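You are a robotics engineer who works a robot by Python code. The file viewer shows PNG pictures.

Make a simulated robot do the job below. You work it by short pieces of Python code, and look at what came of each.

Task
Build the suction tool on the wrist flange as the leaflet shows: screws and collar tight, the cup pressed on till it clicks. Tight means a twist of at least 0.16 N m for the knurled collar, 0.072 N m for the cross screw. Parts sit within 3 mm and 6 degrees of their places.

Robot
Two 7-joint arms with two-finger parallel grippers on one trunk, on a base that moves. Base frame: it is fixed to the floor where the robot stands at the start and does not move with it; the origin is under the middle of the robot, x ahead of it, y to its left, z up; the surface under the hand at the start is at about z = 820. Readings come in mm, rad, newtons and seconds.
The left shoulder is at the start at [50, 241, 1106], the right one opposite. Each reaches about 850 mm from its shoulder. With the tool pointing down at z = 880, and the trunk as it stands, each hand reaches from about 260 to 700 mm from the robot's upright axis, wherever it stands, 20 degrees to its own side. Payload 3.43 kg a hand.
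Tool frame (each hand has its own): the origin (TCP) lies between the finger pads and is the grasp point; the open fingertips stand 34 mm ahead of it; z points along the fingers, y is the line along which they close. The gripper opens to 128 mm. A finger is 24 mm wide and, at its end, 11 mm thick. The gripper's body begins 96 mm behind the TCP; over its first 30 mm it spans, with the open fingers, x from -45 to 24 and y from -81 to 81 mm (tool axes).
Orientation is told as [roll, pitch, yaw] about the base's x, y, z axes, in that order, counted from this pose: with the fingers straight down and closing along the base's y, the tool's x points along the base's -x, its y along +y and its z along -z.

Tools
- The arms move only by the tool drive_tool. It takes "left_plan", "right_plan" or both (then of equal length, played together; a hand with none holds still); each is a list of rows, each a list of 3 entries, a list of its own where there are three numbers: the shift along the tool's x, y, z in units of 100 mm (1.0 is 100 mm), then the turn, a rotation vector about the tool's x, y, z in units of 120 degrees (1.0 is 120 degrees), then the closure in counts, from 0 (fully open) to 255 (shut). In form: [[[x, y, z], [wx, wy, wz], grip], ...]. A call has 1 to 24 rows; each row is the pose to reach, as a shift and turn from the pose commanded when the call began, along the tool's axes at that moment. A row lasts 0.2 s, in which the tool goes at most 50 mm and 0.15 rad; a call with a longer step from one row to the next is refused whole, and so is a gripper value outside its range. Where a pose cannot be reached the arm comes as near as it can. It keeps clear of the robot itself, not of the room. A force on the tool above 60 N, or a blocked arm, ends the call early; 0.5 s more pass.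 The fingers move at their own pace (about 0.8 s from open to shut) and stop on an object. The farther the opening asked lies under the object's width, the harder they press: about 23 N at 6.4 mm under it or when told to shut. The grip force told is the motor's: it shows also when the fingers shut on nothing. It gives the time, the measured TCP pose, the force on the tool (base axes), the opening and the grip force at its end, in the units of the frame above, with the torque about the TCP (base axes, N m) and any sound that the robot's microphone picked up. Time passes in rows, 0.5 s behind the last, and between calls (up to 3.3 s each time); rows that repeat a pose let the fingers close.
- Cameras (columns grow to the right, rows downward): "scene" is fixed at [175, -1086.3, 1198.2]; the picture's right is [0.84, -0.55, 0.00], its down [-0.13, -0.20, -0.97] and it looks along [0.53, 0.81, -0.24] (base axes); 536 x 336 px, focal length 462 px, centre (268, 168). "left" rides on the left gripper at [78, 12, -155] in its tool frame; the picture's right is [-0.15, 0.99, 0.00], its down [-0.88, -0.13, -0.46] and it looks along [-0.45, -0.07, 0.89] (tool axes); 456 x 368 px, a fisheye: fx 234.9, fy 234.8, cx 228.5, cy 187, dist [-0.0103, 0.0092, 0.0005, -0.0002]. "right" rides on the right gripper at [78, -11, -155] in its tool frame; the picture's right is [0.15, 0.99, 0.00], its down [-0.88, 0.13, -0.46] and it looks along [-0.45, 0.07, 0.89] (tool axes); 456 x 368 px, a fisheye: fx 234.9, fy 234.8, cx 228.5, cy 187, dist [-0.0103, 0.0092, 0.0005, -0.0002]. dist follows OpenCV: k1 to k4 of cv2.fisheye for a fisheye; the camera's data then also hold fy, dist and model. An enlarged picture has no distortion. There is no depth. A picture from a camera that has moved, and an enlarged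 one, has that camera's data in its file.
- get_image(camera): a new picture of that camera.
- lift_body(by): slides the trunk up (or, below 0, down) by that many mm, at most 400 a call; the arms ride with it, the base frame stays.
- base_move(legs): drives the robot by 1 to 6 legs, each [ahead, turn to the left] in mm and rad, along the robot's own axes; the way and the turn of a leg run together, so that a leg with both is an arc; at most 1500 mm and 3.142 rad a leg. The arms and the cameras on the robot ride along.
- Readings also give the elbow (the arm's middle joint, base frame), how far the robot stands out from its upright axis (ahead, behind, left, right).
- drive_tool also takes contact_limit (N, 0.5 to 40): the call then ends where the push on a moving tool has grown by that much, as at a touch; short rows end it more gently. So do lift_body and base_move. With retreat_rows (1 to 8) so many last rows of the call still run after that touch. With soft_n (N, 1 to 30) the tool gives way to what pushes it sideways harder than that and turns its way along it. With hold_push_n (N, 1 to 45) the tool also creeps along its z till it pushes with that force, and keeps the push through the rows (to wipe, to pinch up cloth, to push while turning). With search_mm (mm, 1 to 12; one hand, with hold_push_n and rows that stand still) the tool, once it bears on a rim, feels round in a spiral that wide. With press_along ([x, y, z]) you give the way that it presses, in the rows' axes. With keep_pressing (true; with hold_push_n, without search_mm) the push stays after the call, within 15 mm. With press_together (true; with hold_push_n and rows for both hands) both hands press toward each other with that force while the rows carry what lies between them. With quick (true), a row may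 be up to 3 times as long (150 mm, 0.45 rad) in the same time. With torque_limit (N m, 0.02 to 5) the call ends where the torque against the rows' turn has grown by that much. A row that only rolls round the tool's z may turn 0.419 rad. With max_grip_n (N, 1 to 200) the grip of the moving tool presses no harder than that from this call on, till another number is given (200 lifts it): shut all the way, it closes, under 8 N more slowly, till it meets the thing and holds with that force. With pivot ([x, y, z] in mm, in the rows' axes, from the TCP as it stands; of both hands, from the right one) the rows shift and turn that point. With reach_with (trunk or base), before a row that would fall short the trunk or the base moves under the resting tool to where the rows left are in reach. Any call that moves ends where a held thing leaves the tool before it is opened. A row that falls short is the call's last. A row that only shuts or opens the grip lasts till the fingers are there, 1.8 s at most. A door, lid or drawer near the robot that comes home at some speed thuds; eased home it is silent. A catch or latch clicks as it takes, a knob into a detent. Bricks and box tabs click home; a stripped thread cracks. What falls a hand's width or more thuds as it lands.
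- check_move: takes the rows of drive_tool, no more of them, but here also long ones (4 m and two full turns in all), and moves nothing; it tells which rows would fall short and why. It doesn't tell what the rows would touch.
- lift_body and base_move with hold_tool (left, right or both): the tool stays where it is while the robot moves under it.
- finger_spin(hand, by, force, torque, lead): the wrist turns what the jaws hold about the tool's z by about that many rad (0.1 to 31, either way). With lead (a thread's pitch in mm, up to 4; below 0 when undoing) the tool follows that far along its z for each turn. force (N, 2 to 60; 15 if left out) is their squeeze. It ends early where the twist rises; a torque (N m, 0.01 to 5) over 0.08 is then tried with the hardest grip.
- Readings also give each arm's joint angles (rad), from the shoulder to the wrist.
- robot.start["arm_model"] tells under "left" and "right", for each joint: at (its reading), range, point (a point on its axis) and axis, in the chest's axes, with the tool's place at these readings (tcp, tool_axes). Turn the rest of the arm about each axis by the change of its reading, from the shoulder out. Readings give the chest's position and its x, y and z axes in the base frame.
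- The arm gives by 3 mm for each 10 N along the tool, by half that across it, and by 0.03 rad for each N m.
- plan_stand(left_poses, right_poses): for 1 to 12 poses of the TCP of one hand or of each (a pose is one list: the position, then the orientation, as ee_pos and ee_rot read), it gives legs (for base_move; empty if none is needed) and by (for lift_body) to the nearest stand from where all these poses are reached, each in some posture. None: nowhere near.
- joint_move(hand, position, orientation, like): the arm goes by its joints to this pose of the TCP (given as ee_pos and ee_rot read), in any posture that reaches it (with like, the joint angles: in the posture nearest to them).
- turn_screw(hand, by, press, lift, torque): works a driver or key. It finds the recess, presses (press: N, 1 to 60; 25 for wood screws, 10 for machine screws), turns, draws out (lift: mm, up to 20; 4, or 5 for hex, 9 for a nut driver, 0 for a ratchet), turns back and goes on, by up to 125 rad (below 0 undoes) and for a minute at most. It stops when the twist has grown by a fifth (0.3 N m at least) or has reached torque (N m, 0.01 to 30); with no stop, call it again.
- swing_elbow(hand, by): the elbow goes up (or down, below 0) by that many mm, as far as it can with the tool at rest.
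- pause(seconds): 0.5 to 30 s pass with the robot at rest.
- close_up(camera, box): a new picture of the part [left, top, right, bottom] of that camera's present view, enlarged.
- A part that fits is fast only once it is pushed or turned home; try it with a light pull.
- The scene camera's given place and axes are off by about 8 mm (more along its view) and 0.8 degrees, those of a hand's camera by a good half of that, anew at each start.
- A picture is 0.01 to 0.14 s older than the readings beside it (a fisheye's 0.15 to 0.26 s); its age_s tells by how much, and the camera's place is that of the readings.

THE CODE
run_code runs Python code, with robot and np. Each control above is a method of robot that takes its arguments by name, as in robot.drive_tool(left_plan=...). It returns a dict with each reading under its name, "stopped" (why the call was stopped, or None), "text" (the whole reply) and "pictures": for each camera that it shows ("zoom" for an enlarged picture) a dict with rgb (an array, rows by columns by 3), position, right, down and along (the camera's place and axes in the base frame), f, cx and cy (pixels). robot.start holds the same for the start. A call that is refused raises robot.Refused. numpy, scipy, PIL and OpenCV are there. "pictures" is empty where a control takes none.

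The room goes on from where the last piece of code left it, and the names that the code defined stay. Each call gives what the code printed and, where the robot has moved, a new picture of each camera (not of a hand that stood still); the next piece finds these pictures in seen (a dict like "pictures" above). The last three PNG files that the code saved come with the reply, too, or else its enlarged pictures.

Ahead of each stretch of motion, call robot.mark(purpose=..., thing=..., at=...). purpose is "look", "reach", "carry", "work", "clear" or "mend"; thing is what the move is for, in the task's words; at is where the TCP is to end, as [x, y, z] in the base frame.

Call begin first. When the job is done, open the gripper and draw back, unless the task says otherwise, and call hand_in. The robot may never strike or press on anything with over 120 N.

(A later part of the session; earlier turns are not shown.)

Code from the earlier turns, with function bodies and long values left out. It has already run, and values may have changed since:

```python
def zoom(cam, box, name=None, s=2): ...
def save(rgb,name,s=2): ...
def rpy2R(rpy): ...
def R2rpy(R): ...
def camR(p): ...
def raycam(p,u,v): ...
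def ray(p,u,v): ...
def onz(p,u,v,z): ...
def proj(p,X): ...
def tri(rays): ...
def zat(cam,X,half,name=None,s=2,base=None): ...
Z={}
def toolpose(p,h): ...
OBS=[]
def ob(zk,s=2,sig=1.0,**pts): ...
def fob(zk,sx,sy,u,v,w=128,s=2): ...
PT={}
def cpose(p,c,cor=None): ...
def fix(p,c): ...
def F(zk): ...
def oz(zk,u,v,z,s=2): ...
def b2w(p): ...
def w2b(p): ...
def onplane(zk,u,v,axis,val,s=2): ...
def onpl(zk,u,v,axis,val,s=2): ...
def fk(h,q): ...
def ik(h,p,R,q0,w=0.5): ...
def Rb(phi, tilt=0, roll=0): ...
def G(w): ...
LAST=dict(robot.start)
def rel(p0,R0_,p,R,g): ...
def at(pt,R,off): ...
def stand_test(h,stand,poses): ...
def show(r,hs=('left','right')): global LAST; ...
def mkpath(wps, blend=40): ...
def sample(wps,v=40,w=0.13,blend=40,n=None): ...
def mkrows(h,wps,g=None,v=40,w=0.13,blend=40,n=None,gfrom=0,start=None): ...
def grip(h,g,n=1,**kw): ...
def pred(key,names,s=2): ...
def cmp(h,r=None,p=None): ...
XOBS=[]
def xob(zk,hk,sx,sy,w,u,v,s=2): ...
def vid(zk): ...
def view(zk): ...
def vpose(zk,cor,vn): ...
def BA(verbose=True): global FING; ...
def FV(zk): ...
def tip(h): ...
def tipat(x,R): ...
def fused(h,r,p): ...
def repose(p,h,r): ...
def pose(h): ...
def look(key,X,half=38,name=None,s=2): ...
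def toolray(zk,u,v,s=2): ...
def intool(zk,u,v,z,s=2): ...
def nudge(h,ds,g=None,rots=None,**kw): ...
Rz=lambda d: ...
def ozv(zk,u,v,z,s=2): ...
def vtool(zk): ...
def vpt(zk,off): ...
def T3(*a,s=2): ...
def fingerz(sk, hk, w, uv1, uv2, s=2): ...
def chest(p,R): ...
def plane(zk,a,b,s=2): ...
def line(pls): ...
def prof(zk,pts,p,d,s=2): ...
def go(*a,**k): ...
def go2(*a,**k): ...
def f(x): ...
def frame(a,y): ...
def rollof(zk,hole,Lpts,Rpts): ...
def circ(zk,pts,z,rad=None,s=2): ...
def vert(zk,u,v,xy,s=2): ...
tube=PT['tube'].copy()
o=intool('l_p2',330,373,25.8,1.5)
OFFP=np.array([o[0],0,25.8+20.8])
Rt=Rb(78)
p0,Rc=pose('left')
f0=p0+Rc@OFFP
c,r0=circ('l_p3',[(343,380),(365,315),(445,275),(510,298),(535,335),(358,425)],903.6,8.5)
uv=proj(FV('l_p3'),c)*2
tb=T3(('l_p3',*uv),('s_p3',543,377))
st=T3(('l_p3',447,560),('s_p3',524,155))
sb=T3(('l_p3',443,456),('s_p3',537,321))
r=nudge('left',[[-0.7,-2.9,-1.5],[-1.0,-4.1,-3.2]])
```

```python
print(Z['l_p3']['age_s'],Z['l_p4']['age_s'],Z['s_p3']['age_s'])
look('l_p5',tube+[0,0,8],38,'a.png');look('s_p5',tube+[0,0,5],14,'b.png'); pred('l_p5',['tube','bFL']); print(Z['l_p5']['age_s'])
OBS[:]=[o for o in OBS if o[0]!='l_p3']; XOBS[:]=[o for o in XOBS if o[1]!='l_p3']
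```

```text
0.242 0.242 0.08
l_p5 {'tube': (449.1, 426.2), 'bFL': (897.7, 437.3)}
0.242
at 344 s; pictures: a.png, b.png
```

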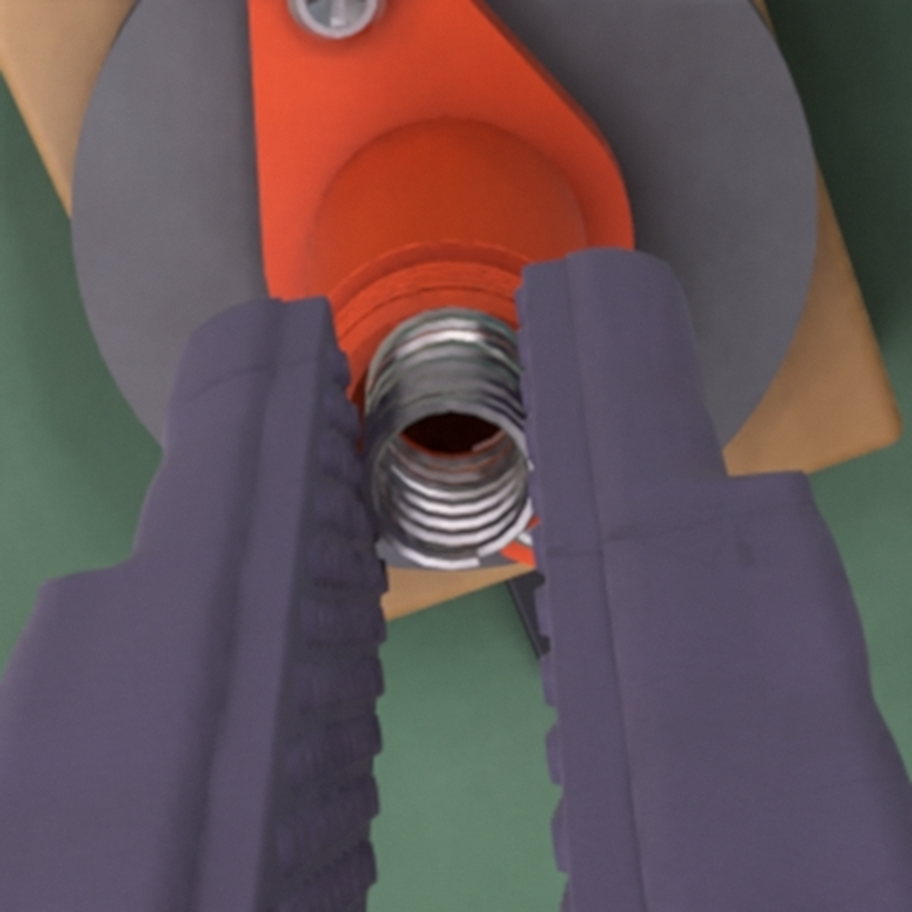

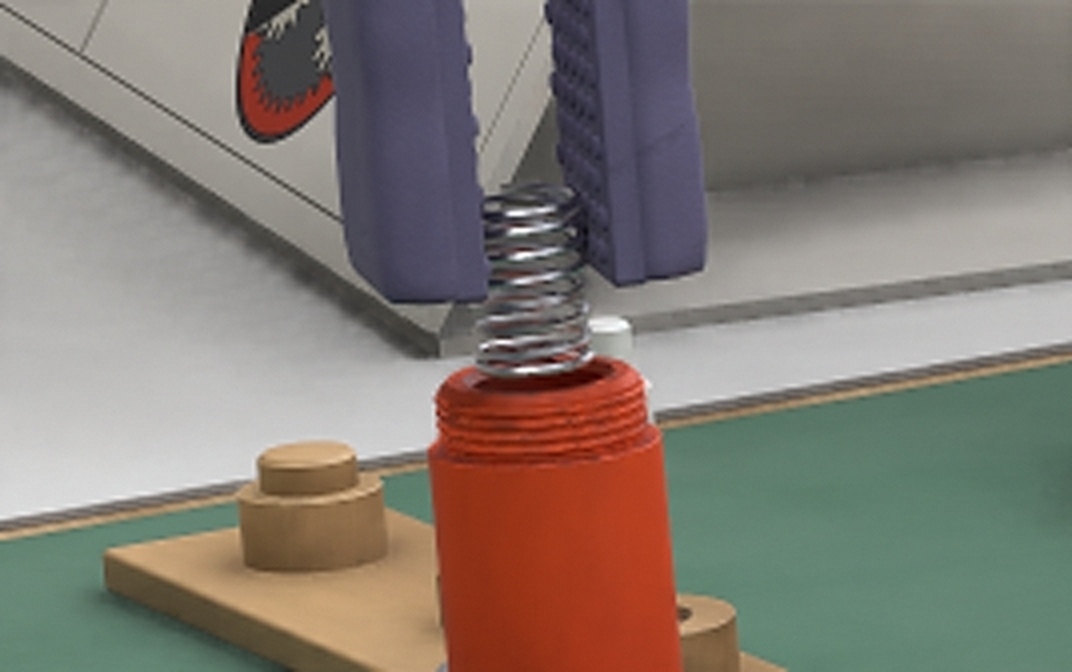

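```python
BA(False); tube=PT['tube'].copy()
d=T3(('l_p5',452,429),('s_p5',541,377))-T3(('l_p5',447,382),('s_p5',534,361)); p0,Rc=pose('left'); d2=tube-(p0+Rc@[-0.9,-0.3,46.3]); print(d,d2)
dd=(d+d2)/2
r=nudge('left',[[dd[0]*.7,dd[1]*.7,0],[dd[0],dd[1],0]])
```

```text
[ 1.18  5.06 -3.09] [ 0.7   4.35 -0.77]
t 344.3 stopped: None
  > left joints allow a turn about the tool's z of: [2.269, -3.665]
  left [474.4, 211.2, 952.7] [0.004, -0.002, 1.539] F [-0.3, 0.4, 0.3] T [0.03, -0.01, -0.04] w 12.8 gf 7.4 q [1.723, 0.543, -1.475, 1.927, -1.386, 1.691, -0.616] el [294.2, 446.6, 1152.3]
at 344 s; pictures: scene, left
```

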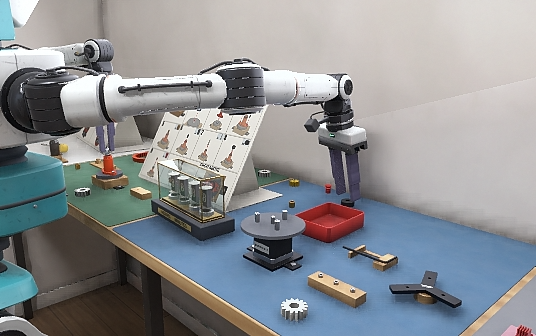

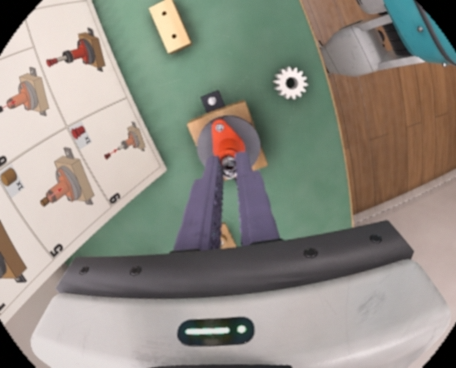

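```python
look('s_p6',tube+[0,0,5],14,'b.png');look('l_p6',tube+[0,0,8],38,'a.png'); pred('l_p6',['tube','bFL']); p0,Rc=pose('left'); print(tube-(p0+Rc@[-0.9,-0.3,46.3]))
```

```text
l_p6 {'tube': (447.1, 434.5), 'bFL': (898.9, 465.2)}
[-0.01 -0.43 -2.28]
at 344 s; pictures: b.png, a.png
```

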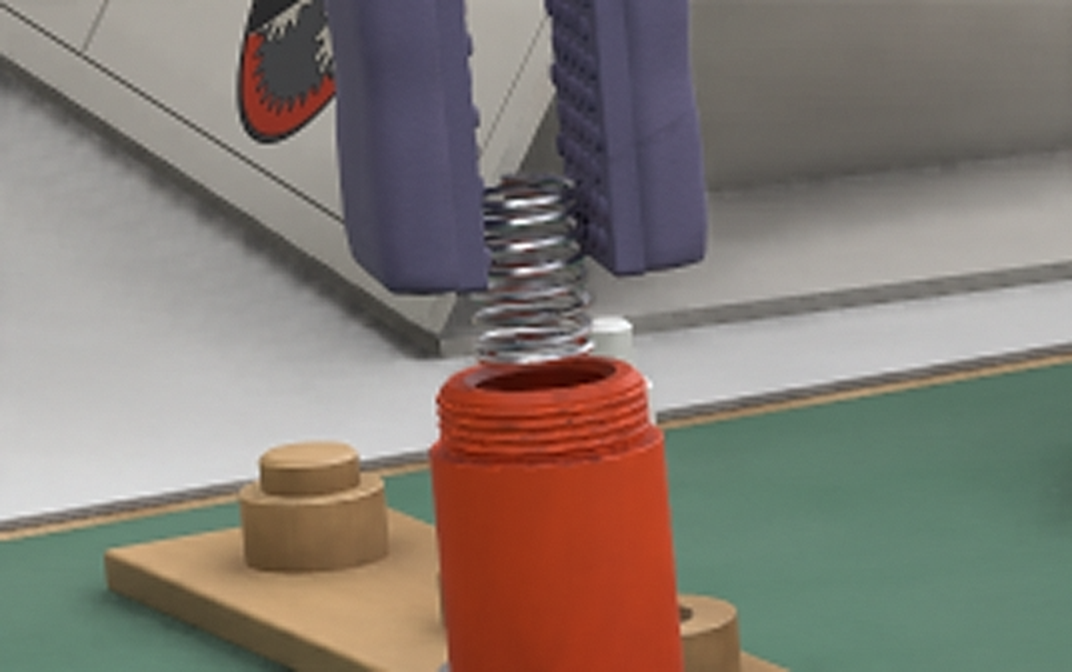

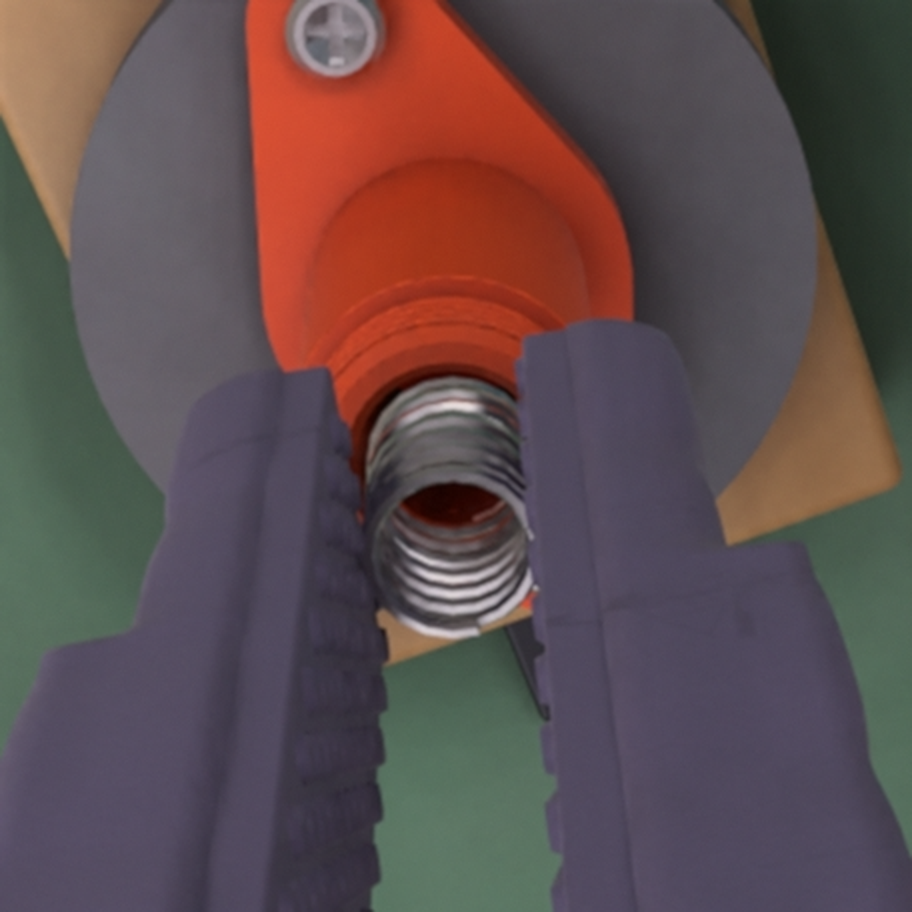

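```python
def settle(h):
    global LAST
    r=robot.pause(seconds=0.5); LAST=dict(LAST); LAST.update({k:v for k,v in r.items() if k!='pictures'}); print('settled',r['t'],r[h+'_ee_pos'],r.get(h+'_mean force')); return r
settle('left')
look('s_p7',tube+[0,0,5],14,'b.png');look('l_p7',tube+[0,0,8],38,'a.png'); pred('l_p7',['tube','bFL']); p0,Rc=pose('left'); print(tube-(p0+Rc@[-0.9,-0.3,46.3]))
```

```text
settled 344.8 [474.3, 211.2, 952.7] [-0.09, 0.09, -0.16]
l_p7 {'tube': (447.1, 434.0), 'bFL': (899.3, 463.8)}
[ 0.09 -0.5  -2.24]
at 345 s; pictures: scene, b.png, a.png
```

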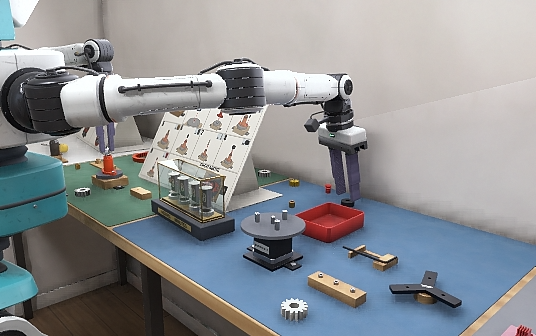

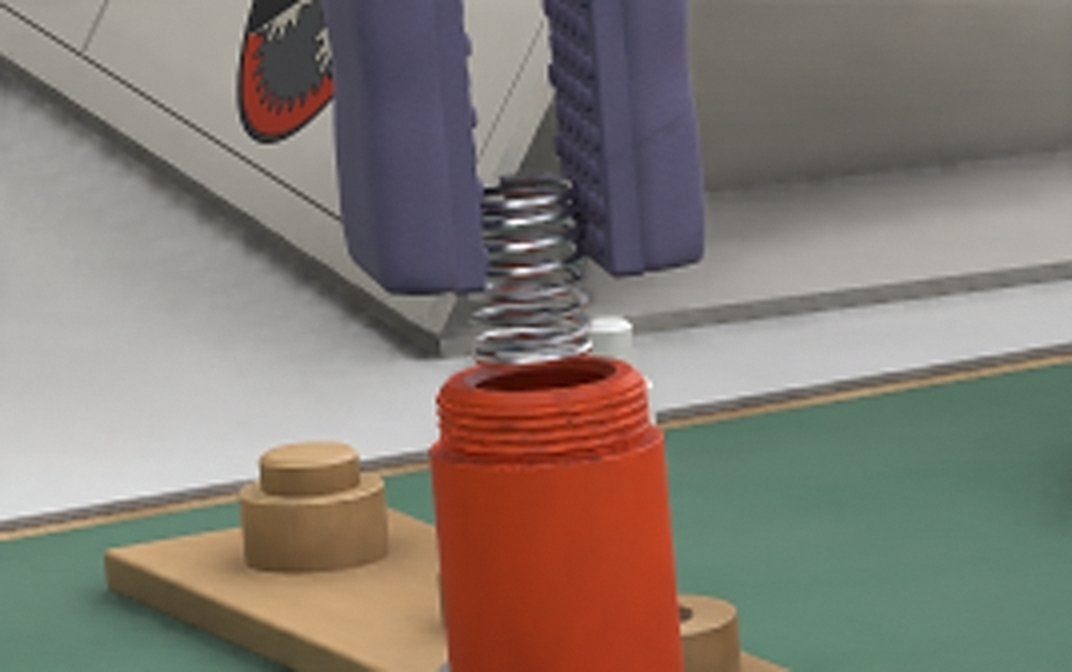

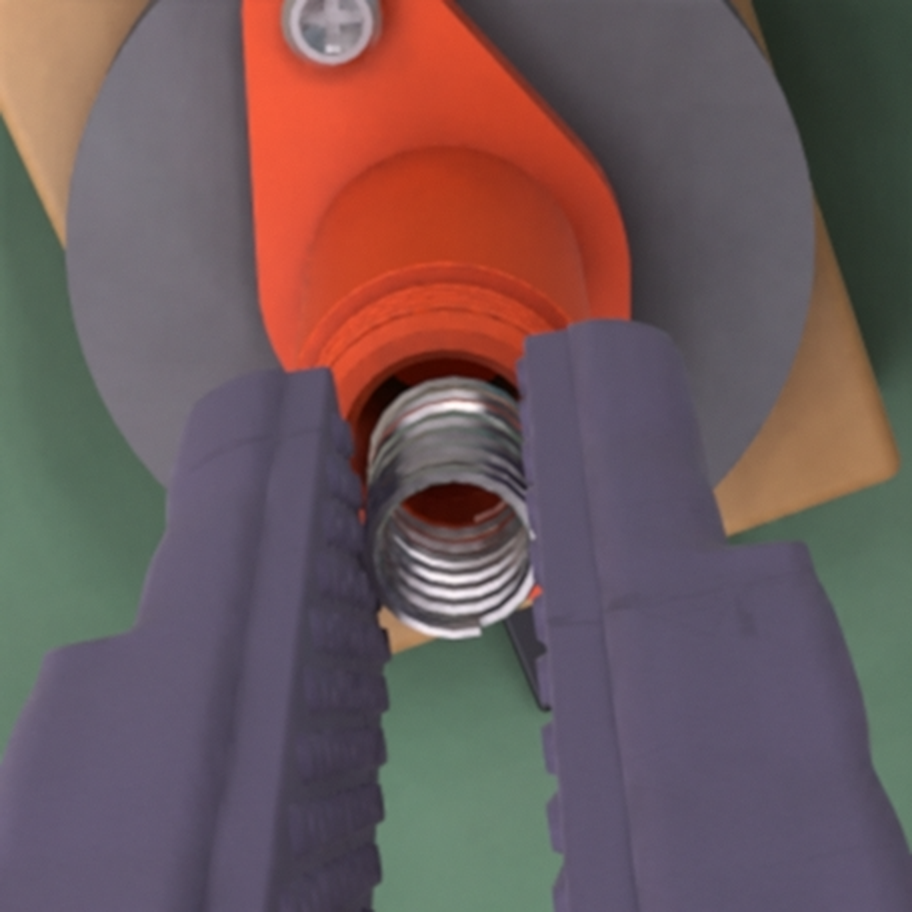

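```python
dx,dy=0.9,0.6
r=nudge('left',[[dx,dy,-1],[dx,dy,-4],[dx,dy,-7.5],[dx,dy,-11],[dx,dy,-14]],contact_limit=3)
look('s_p8',tube+[0,0,5],14,'b.png',1.5);look('l_p8',tube+[0,0,4],38,'a.png',1.5)
```

```text
t 346.1 stopped: None
  > left joints allow a turn about the tool's z of: [2.269, -3.665]
  left [475.0, 211.2, 938.5] [0.004, -0.004, 1.539] F [0.5, -0.8, 2.0] T [-0.01, 0.0, -0.01] w 12.8 gf 7.4 q [1.698, 0.548, -1.491, 1.937, -1.415, 1.672, -0.614] el [297.7, 447.1, 1144.8]
at 346 s; pictures: scene, left, b.png, a.png
```

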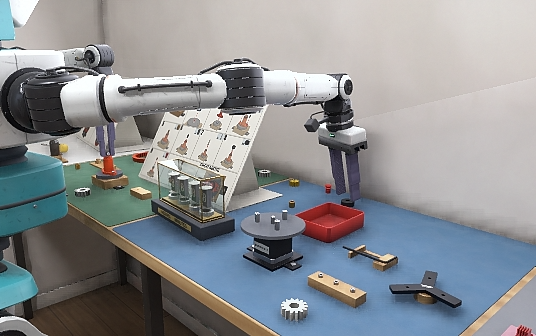

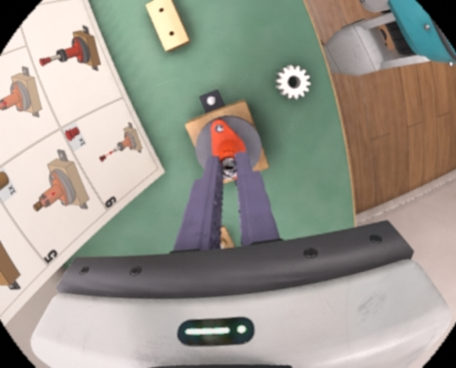

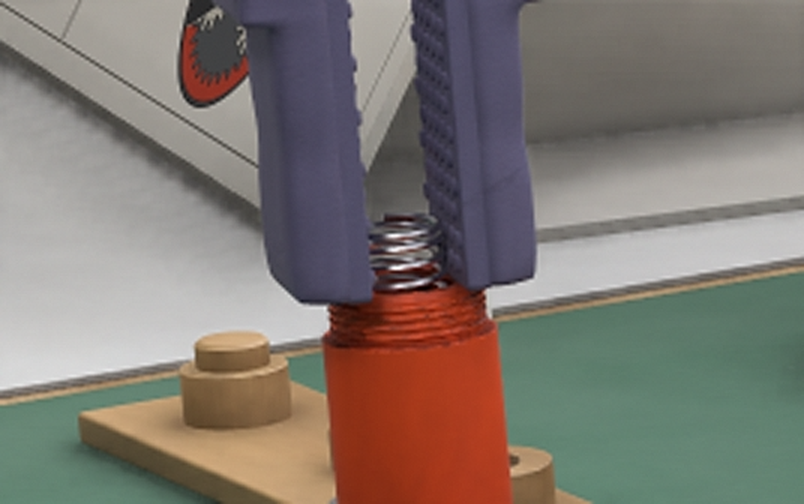

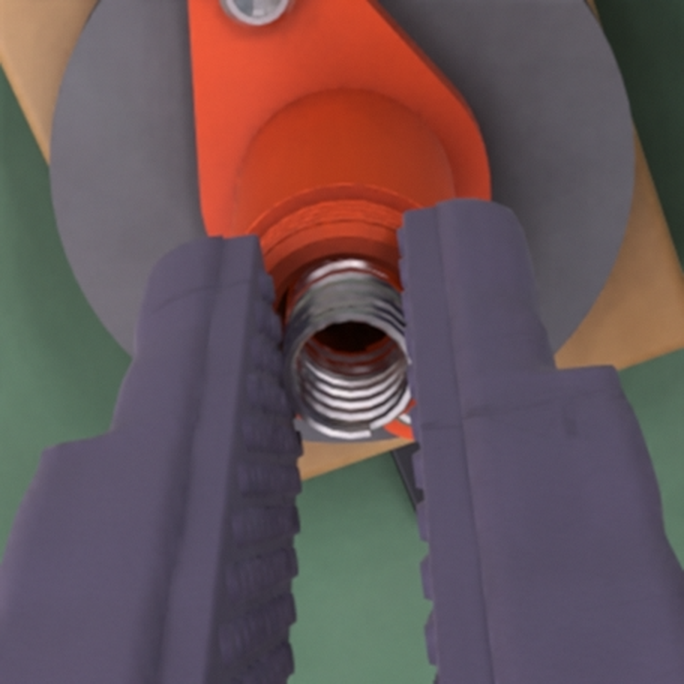

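```python
robot.mark(purpose='clear',thing='spring',at=[475,212,960])
r=grip('left',G(23),n=3)
look('l_p9',tube+[0,0,0],38,'c.png',1.5)
pg=PT['plg'].copy(); Rq=Rb(85)
robot.mark(purpose='reach',thing='plunger',at=[float(pg[0]),float(pg[1]),884])
tl=tip('left')
r=go('left',[tipat(tl+[0,0,22],Rt),tipat([pg[0]-3,pg[1]-10,915],Rq),tipat([pg[0],pg[1],882],Rq)],v=24,blend=16)
settle('left')
look('l_q1',pg,38,'a.png',1.5);look('s_q1',pg+[0,0,0],14,'b.png',1.5);pred('l_q1',['plg'],1.5)
```

```text
t 347.1 stopped: None
  > left joints allow a turn about the tool's z of: [2.269, -3.665]
  left [474.3, 211.6, 937.1] [0.004, -0.004, 1.539] F [0.3, -0.5, 0.0] T [-0.04, 0.0, -0.02] w 22.7 gf 0.0 q [1.696, 0.548, -1.492, 1.939, -1.417, 1.67, -0.614] el [292.1, 450.3, 1143.8]
   left_mean force [0.07, 0.17, 0.98]
t 349.6 stopped: None
  > left joints allow a turn about the tool's z of: [1.92, -4.014]
  left [519.4, 362.9, 914.5] [-0.001, 0.01, 1.663] F [0.0, 0.8, 0.0] T [0.0, 0.04, 0.01] w 22.7 gf 0.1 q [1.627, 0.752, -1.504, 1.635, -1.517, 1.667, -1.004] el [245.1, 484.2, 1123.0]
settled 350.1 [519.4, 363.1, 914.3] [0.0, -0.28, 0.4]
l_q1 {'plg': (342.2, 356.1)}
at 350 s; pictures: scene, left, c.png, a.png, b.png
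```

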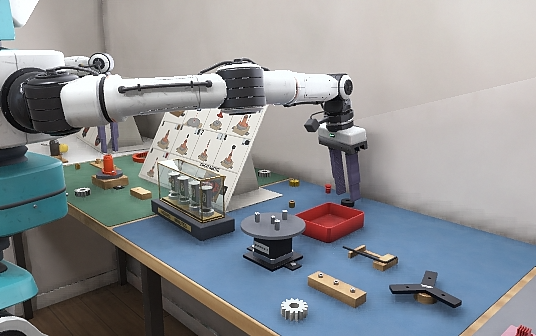

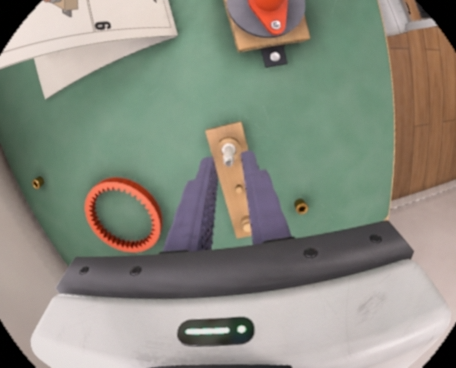

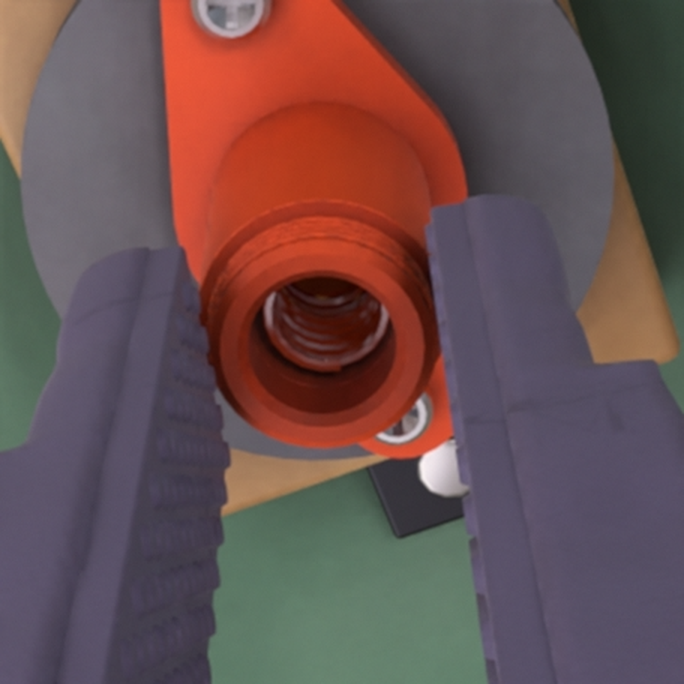

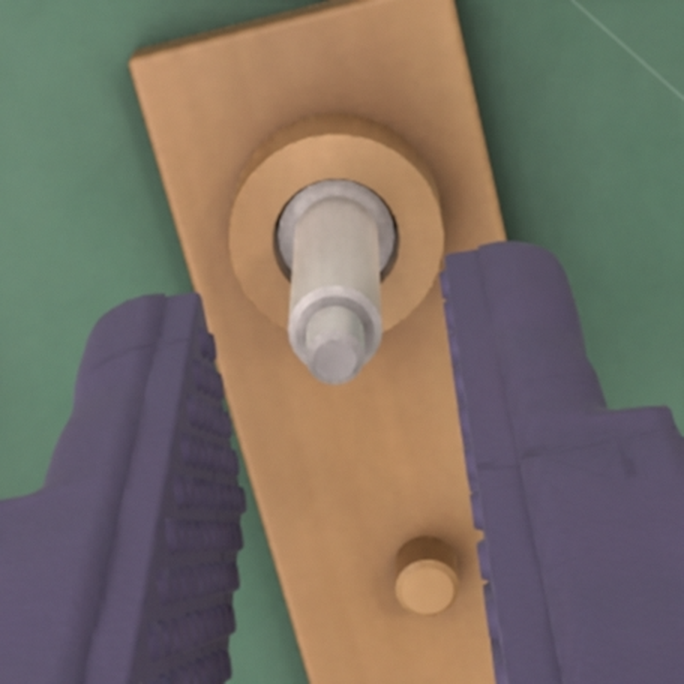

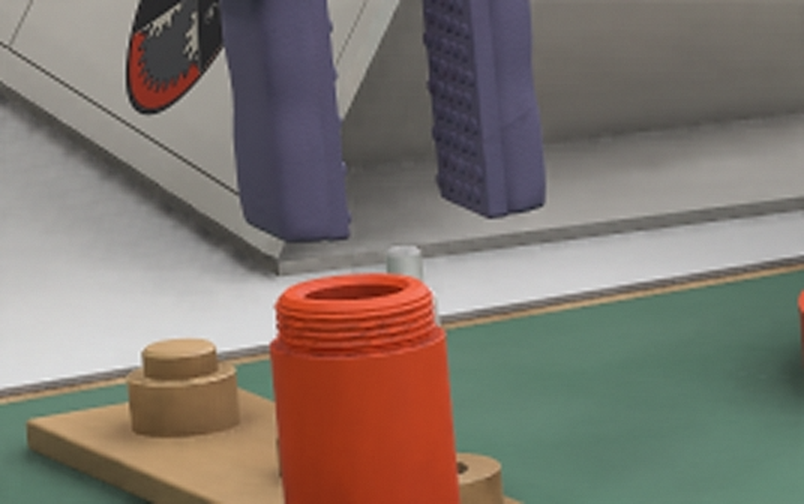

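```python
a=ozv('l_q1',335,361,875.3,1.5); b=ozv('l_q1',337,237,835.6,1.5); print(a,b)
r=go('left',[tipat([(a[0]+b[0])/2,(a[1]+b[1])/2,849],Rq)],g=G(19),v=14)
r=grip('left',255,max_grip_n=15)
print(tip('left')); look('l_q2',pg-[0,0,15],42,'a.png',1.5)
```

```text
[519.98 362.83 875.3 ] [519.83 362.07 835.6 ]
t 351.3 stopped: None
  > left joints allow a turn about the tool's z of: [1.92, -4.014]
  left [519.1, 363.2, 884.0] [-0.002, -0.006, 1.664] F [0.8, -0.3, -0.6] T [0.02, 0.02, 0.01] w 18.5 gf 0.1 q [1.585, 0.747, -1.552, 1.648, -1.564, 1.6, -0.993] el [242.7, 484.0, 1109.0]
t 352.3 stopped: None
  > left joints allow a turn about the tool's z of: [1.92, -4.014]
  left [519.1, 363.1, 883.9] [-0.002, -0.006, 1.664] F [-0.1, 0.0, 0.3] T [0.0, 0.03, 0.0] w 9.2 gf 14.0 q [1.585, 0.747, -1.552, 1.648, -1.564, 1.6, -0.993] el [242.7, 484.0, 1109.0]
   left_mean force [-0.29, -0.14, -0.04]
[519.58 362.45 850.52]
at 352 s; pictures: scene, left, a.png
```

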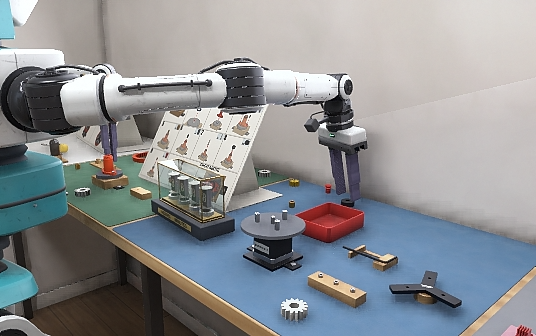

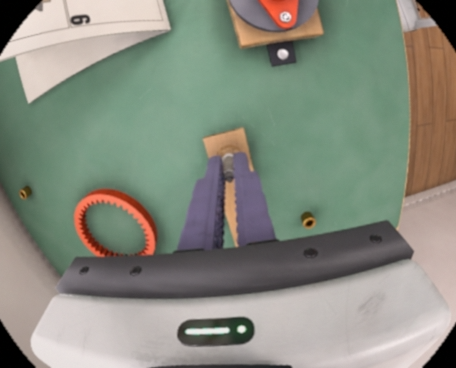

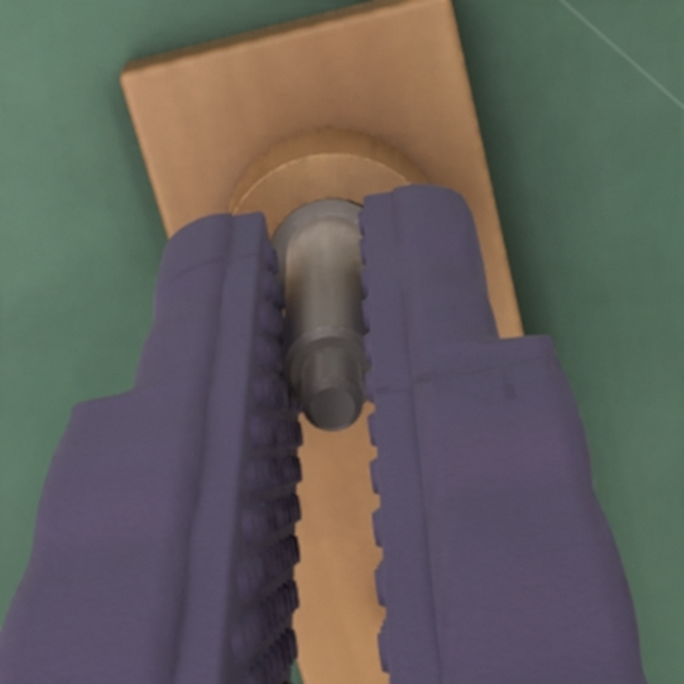

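```python
ztop=33.7-(875.3-850.5); o=intool('l_q2',331,407,ztop,1.5); print(o)
p0,Rc=pose('left'); OFFQ=o+Rc.T@[0,0,-49.8]; OFFQ[1]=0; f0=p0+Rc@OFFQ; print(OFFQ,f0)
Rt2=Rz(-7)@Rc
robot.mark(purpose='carry',thing='plunger',at=at(tube-[0,0,9],Rt2,OFFQ)[0].tolist())
r=go('left',[at(f0+[0,0,70],Rc,OFFQ),at(tube+[2,8,32],Rt2,OFFQ),at(tube+[0,0,4],Rt2,OFFQ)],v=24,blend=22)
settle('left'); p0,Rc=pose('left'); print(tube-(p0+Rc@OFFQ))
look('l_q3',tube+[0,0,15],42,'a.png');look('s_q3',tube+[0,0,18],15,'b.png');pred('l_q3',['tube'])
```

```text
[-0.94 -0.16  8.9 ]
[-0.69  0.   58.7 ] [519.55 363.27 825.47]
t 355.1 stopped: None
  > left joints allow a turn about the tool's z of: [2.269, -3.665]
  left [476.8, 210.0, 964.7] [0.006, -0.003, 1.544] F [-0.5, -0.1, -0.3] T [-0.02, 0.0, 0.02] w 9.1 gf 14.1 q [1.745, 0.538, -1.459, 1.908, -1.36, 1.714, -0.616] el [295.6, 445.2, 1155.6]
settled 355.6 [477.0, 209.9, 965.0] [-0.17, 0.0, -0.02]
[-1.53  0.85 -2.82]
l_q3 {'tube': (458.7, 422.0)}
at 356 s; pictures: scene, left, a.png, b.png
```

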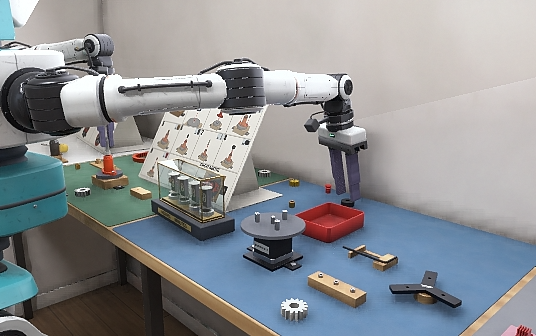

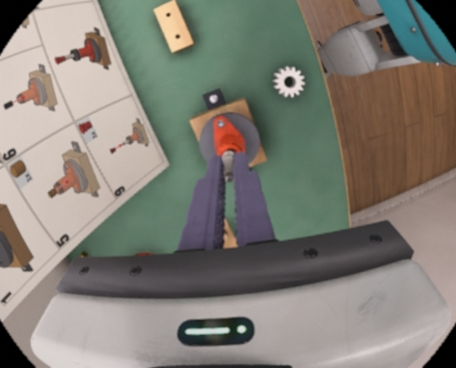

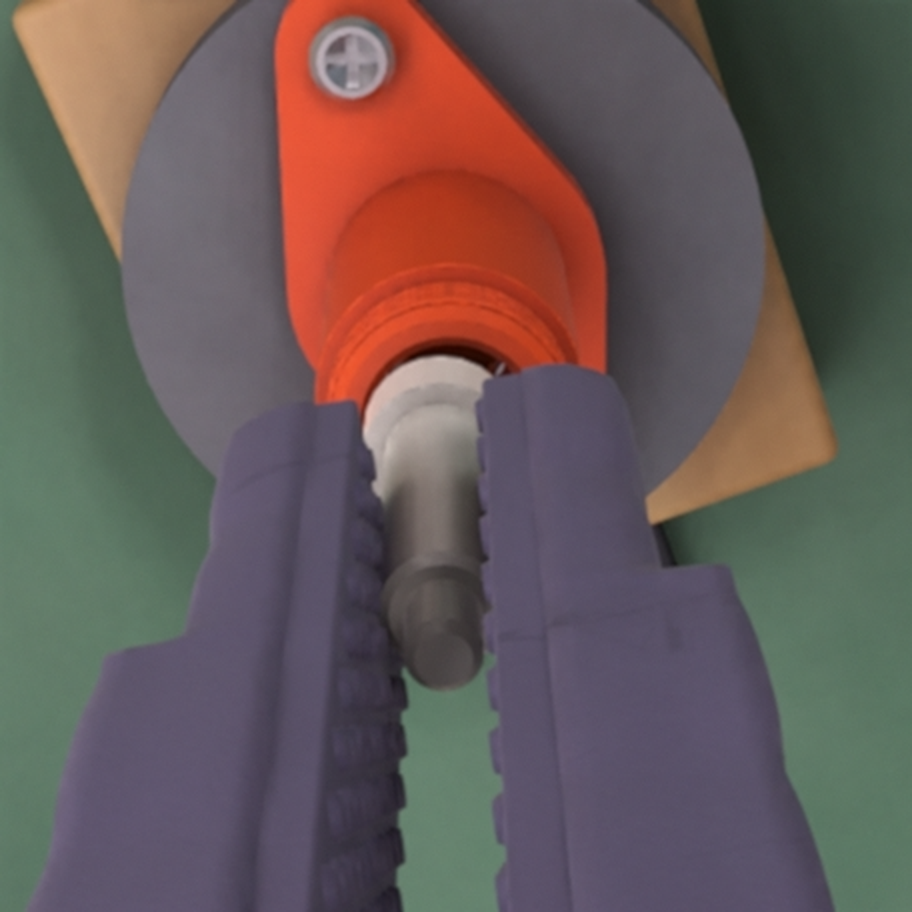

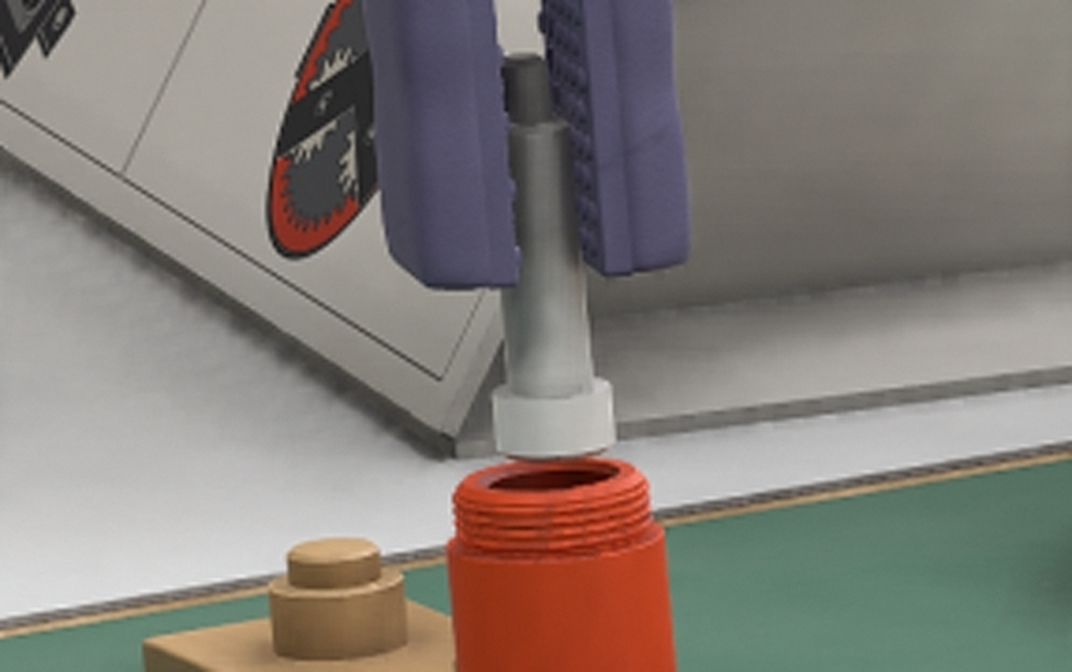

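```python
dx,dy=-1.0,1.05
r=nudge('left',[[dx,dy,-0.5],[dx,dy,-2.5],[dx,dy,-5.5],[dx,dy,-8.5],[dx,dy,-11],[dx,dy,-12]],contact_limit=3)
look('s_q4',tube+[0,0,18],15,'b.png',1.5);look('l_q4',tube+[0,0,10],42,'a.png',1.5)
```

```text
t 357.2 stopped: stopped in row 5 (left hand): the force on the tool changed by as much as was asked; the commanded pose now lies on the row's line, as far along as the tool got
  > left joints allow a turn about the tool's z of: [2.269, -3.665]
  > stopped in row 5 (left hand): the force on the tool changed by as much as was asked; the commanded pose now lies on the row's line, as far along as the tool got
  left [474.9, 211.8, 959.2] [0.004, -0.001, 1.544] F [-0.2, -0.2, -0.5] T [0.0, -0.05, 0.01] w 9.1 gf 14.6 q [1.735, 0.545, -1.464, 1.92, -1.37, 1.705, -0.614] el [296.2, 446.0, 1152.1]
at 357 s; pictures: scene, left, b.png, a.png
```

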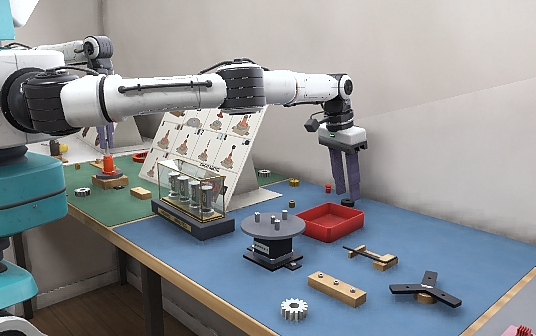

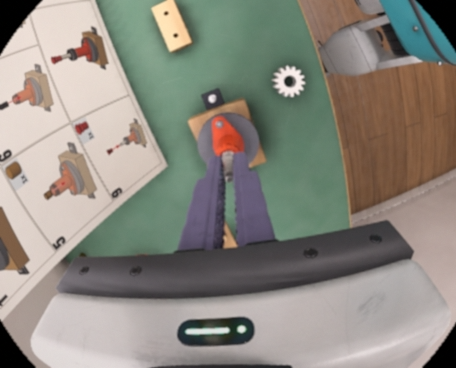

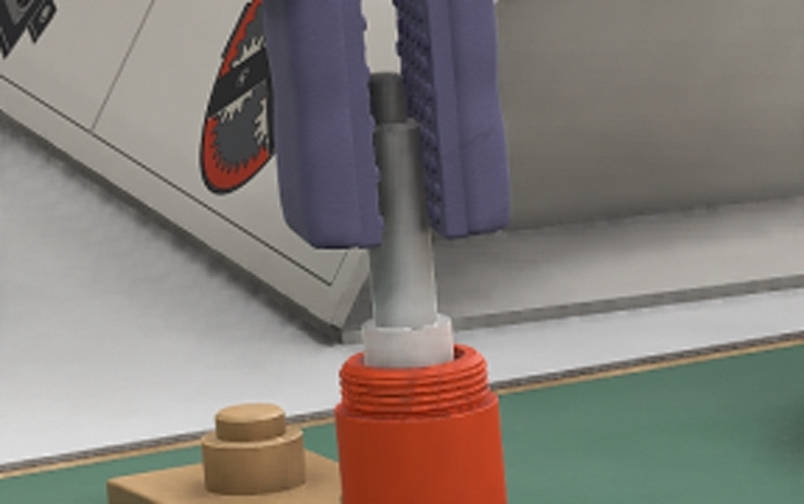

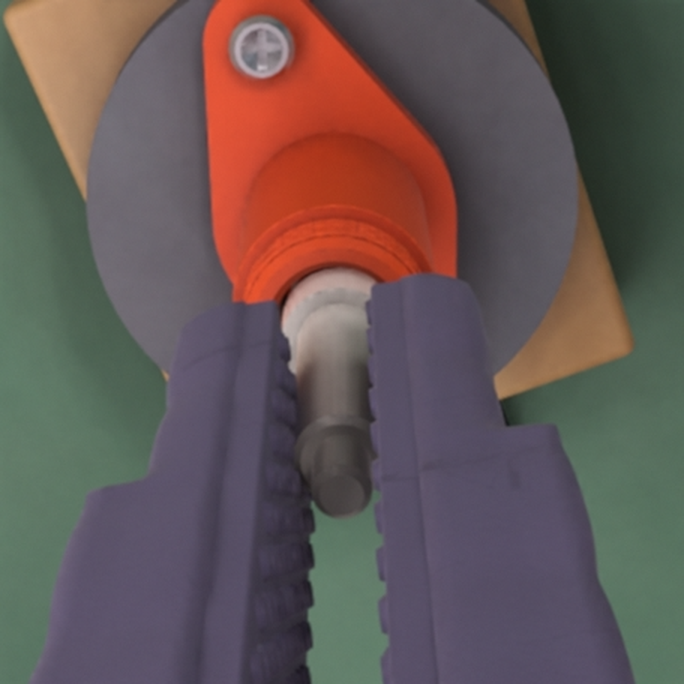

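```python
dx,dy=0.6,-0.1
r=nudge('left',[[dx,dy,0],[dx,dy,-2],[dx,dy,-4],[dx,dy,-6],[dx,dy,-7.5]],contact_limit=4)
look('s_q5',tube+[0,0,18],15,'b.png',1.5);look('l_q5',tube+[0,0,10],42,'a.png',1.5)
```

```text
t 358.5 stopped: None
  > left joints allow a turn about the tool's z of: [2.269, -3.665]
  left [474.2, 212.6, 952.2] [0.002, -0.001, 1.545] F [0.7, 0.1, 1.0] T [-0.01, -0.08, 0.0] w 9.1 gf 14.3 q [1.723, 0.548, -1.471, 1.929, -1.386, 1.693, -0.613] el [294.4, 446.9, 1149.1]
at 358 s; pictures: scene, left, b.png, a.png
```

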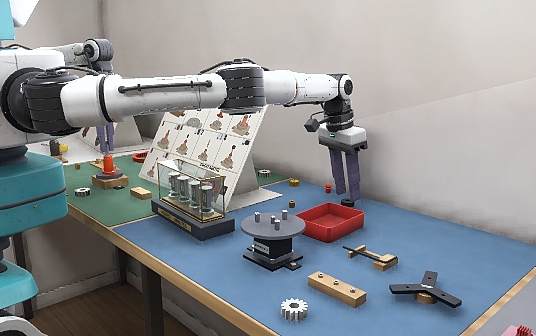

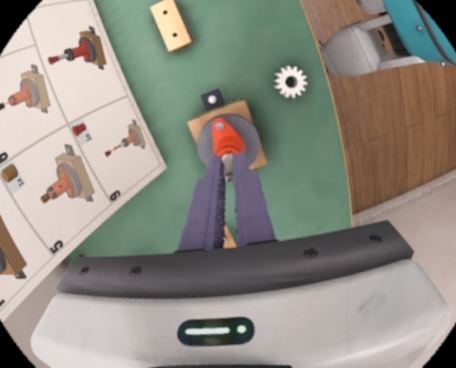

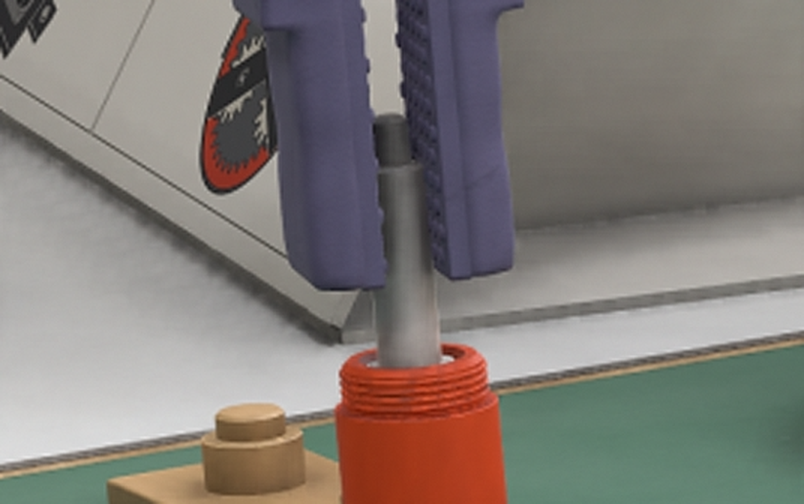

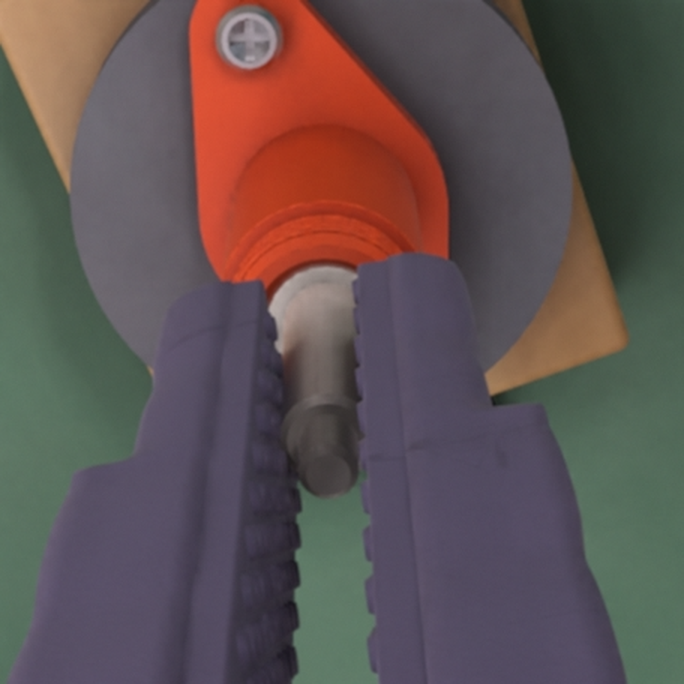

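```python
parkL=(b2w([447,375,990]),Rb(18))
robot.mark(purpose='clear',thing='plunger',at=parkL[0].tolist())
r=grip('left',G(26),n=2)
tl=tip('left');p0,Rc=pose('left')
r=go('left',[tipat(tl+[0,0,48],Rc),parkL],v=30,blend=16)
settle('left')
look('s_q6',tube+[0,0,18],15,'b.png');look('l_q6',tube+[0,0,15],32,'a.png');look('r_c2',PT['col'],48,'c.png',1.5);pred('r_c2',['col'],1.5)
```

```text
t 359.4 stopped: None
  > left joints allow a turn about the tool's z of: [2.269, -3.665]
  left [474.5, 211.7, 951.2] [0.002, -0.001, 1.545] F [-0.3, -0.2, -0.4] T [-0.01, -0.01, -0.01] w 25.5 gf 0.0 q [1.721, 0.548, -1.473, 1.929, -1.388, 1.691, -0.613] el [291.8, 447.2, 1150.8]
   left_mean force [0.43, -0.03, 0.96]
t 362.2 stopped: None
  > left joints allow a turn about the tool's z of: [0.524, -5.236]
  left [373.2, 448.3, 993.1] [0.007, -0.001, 0.493] F [-0.4, 0.0, 0.2] T [0.01, 0.01, -0.04] w 25.5 gf 0.0 q [1.73, 1.229, -1.351, 1.92, -1.389, 1.901, -2.337] el [101.0, 515.5, 1126.8]
settled 362.7 [373.3, 448.0, 993.0] [0.29, -0.01, 0.04]
r_c2 {'col': (339.3, 344.9)}
at 363 s; pictures: scene, left, b.png, a.png, c.png
```

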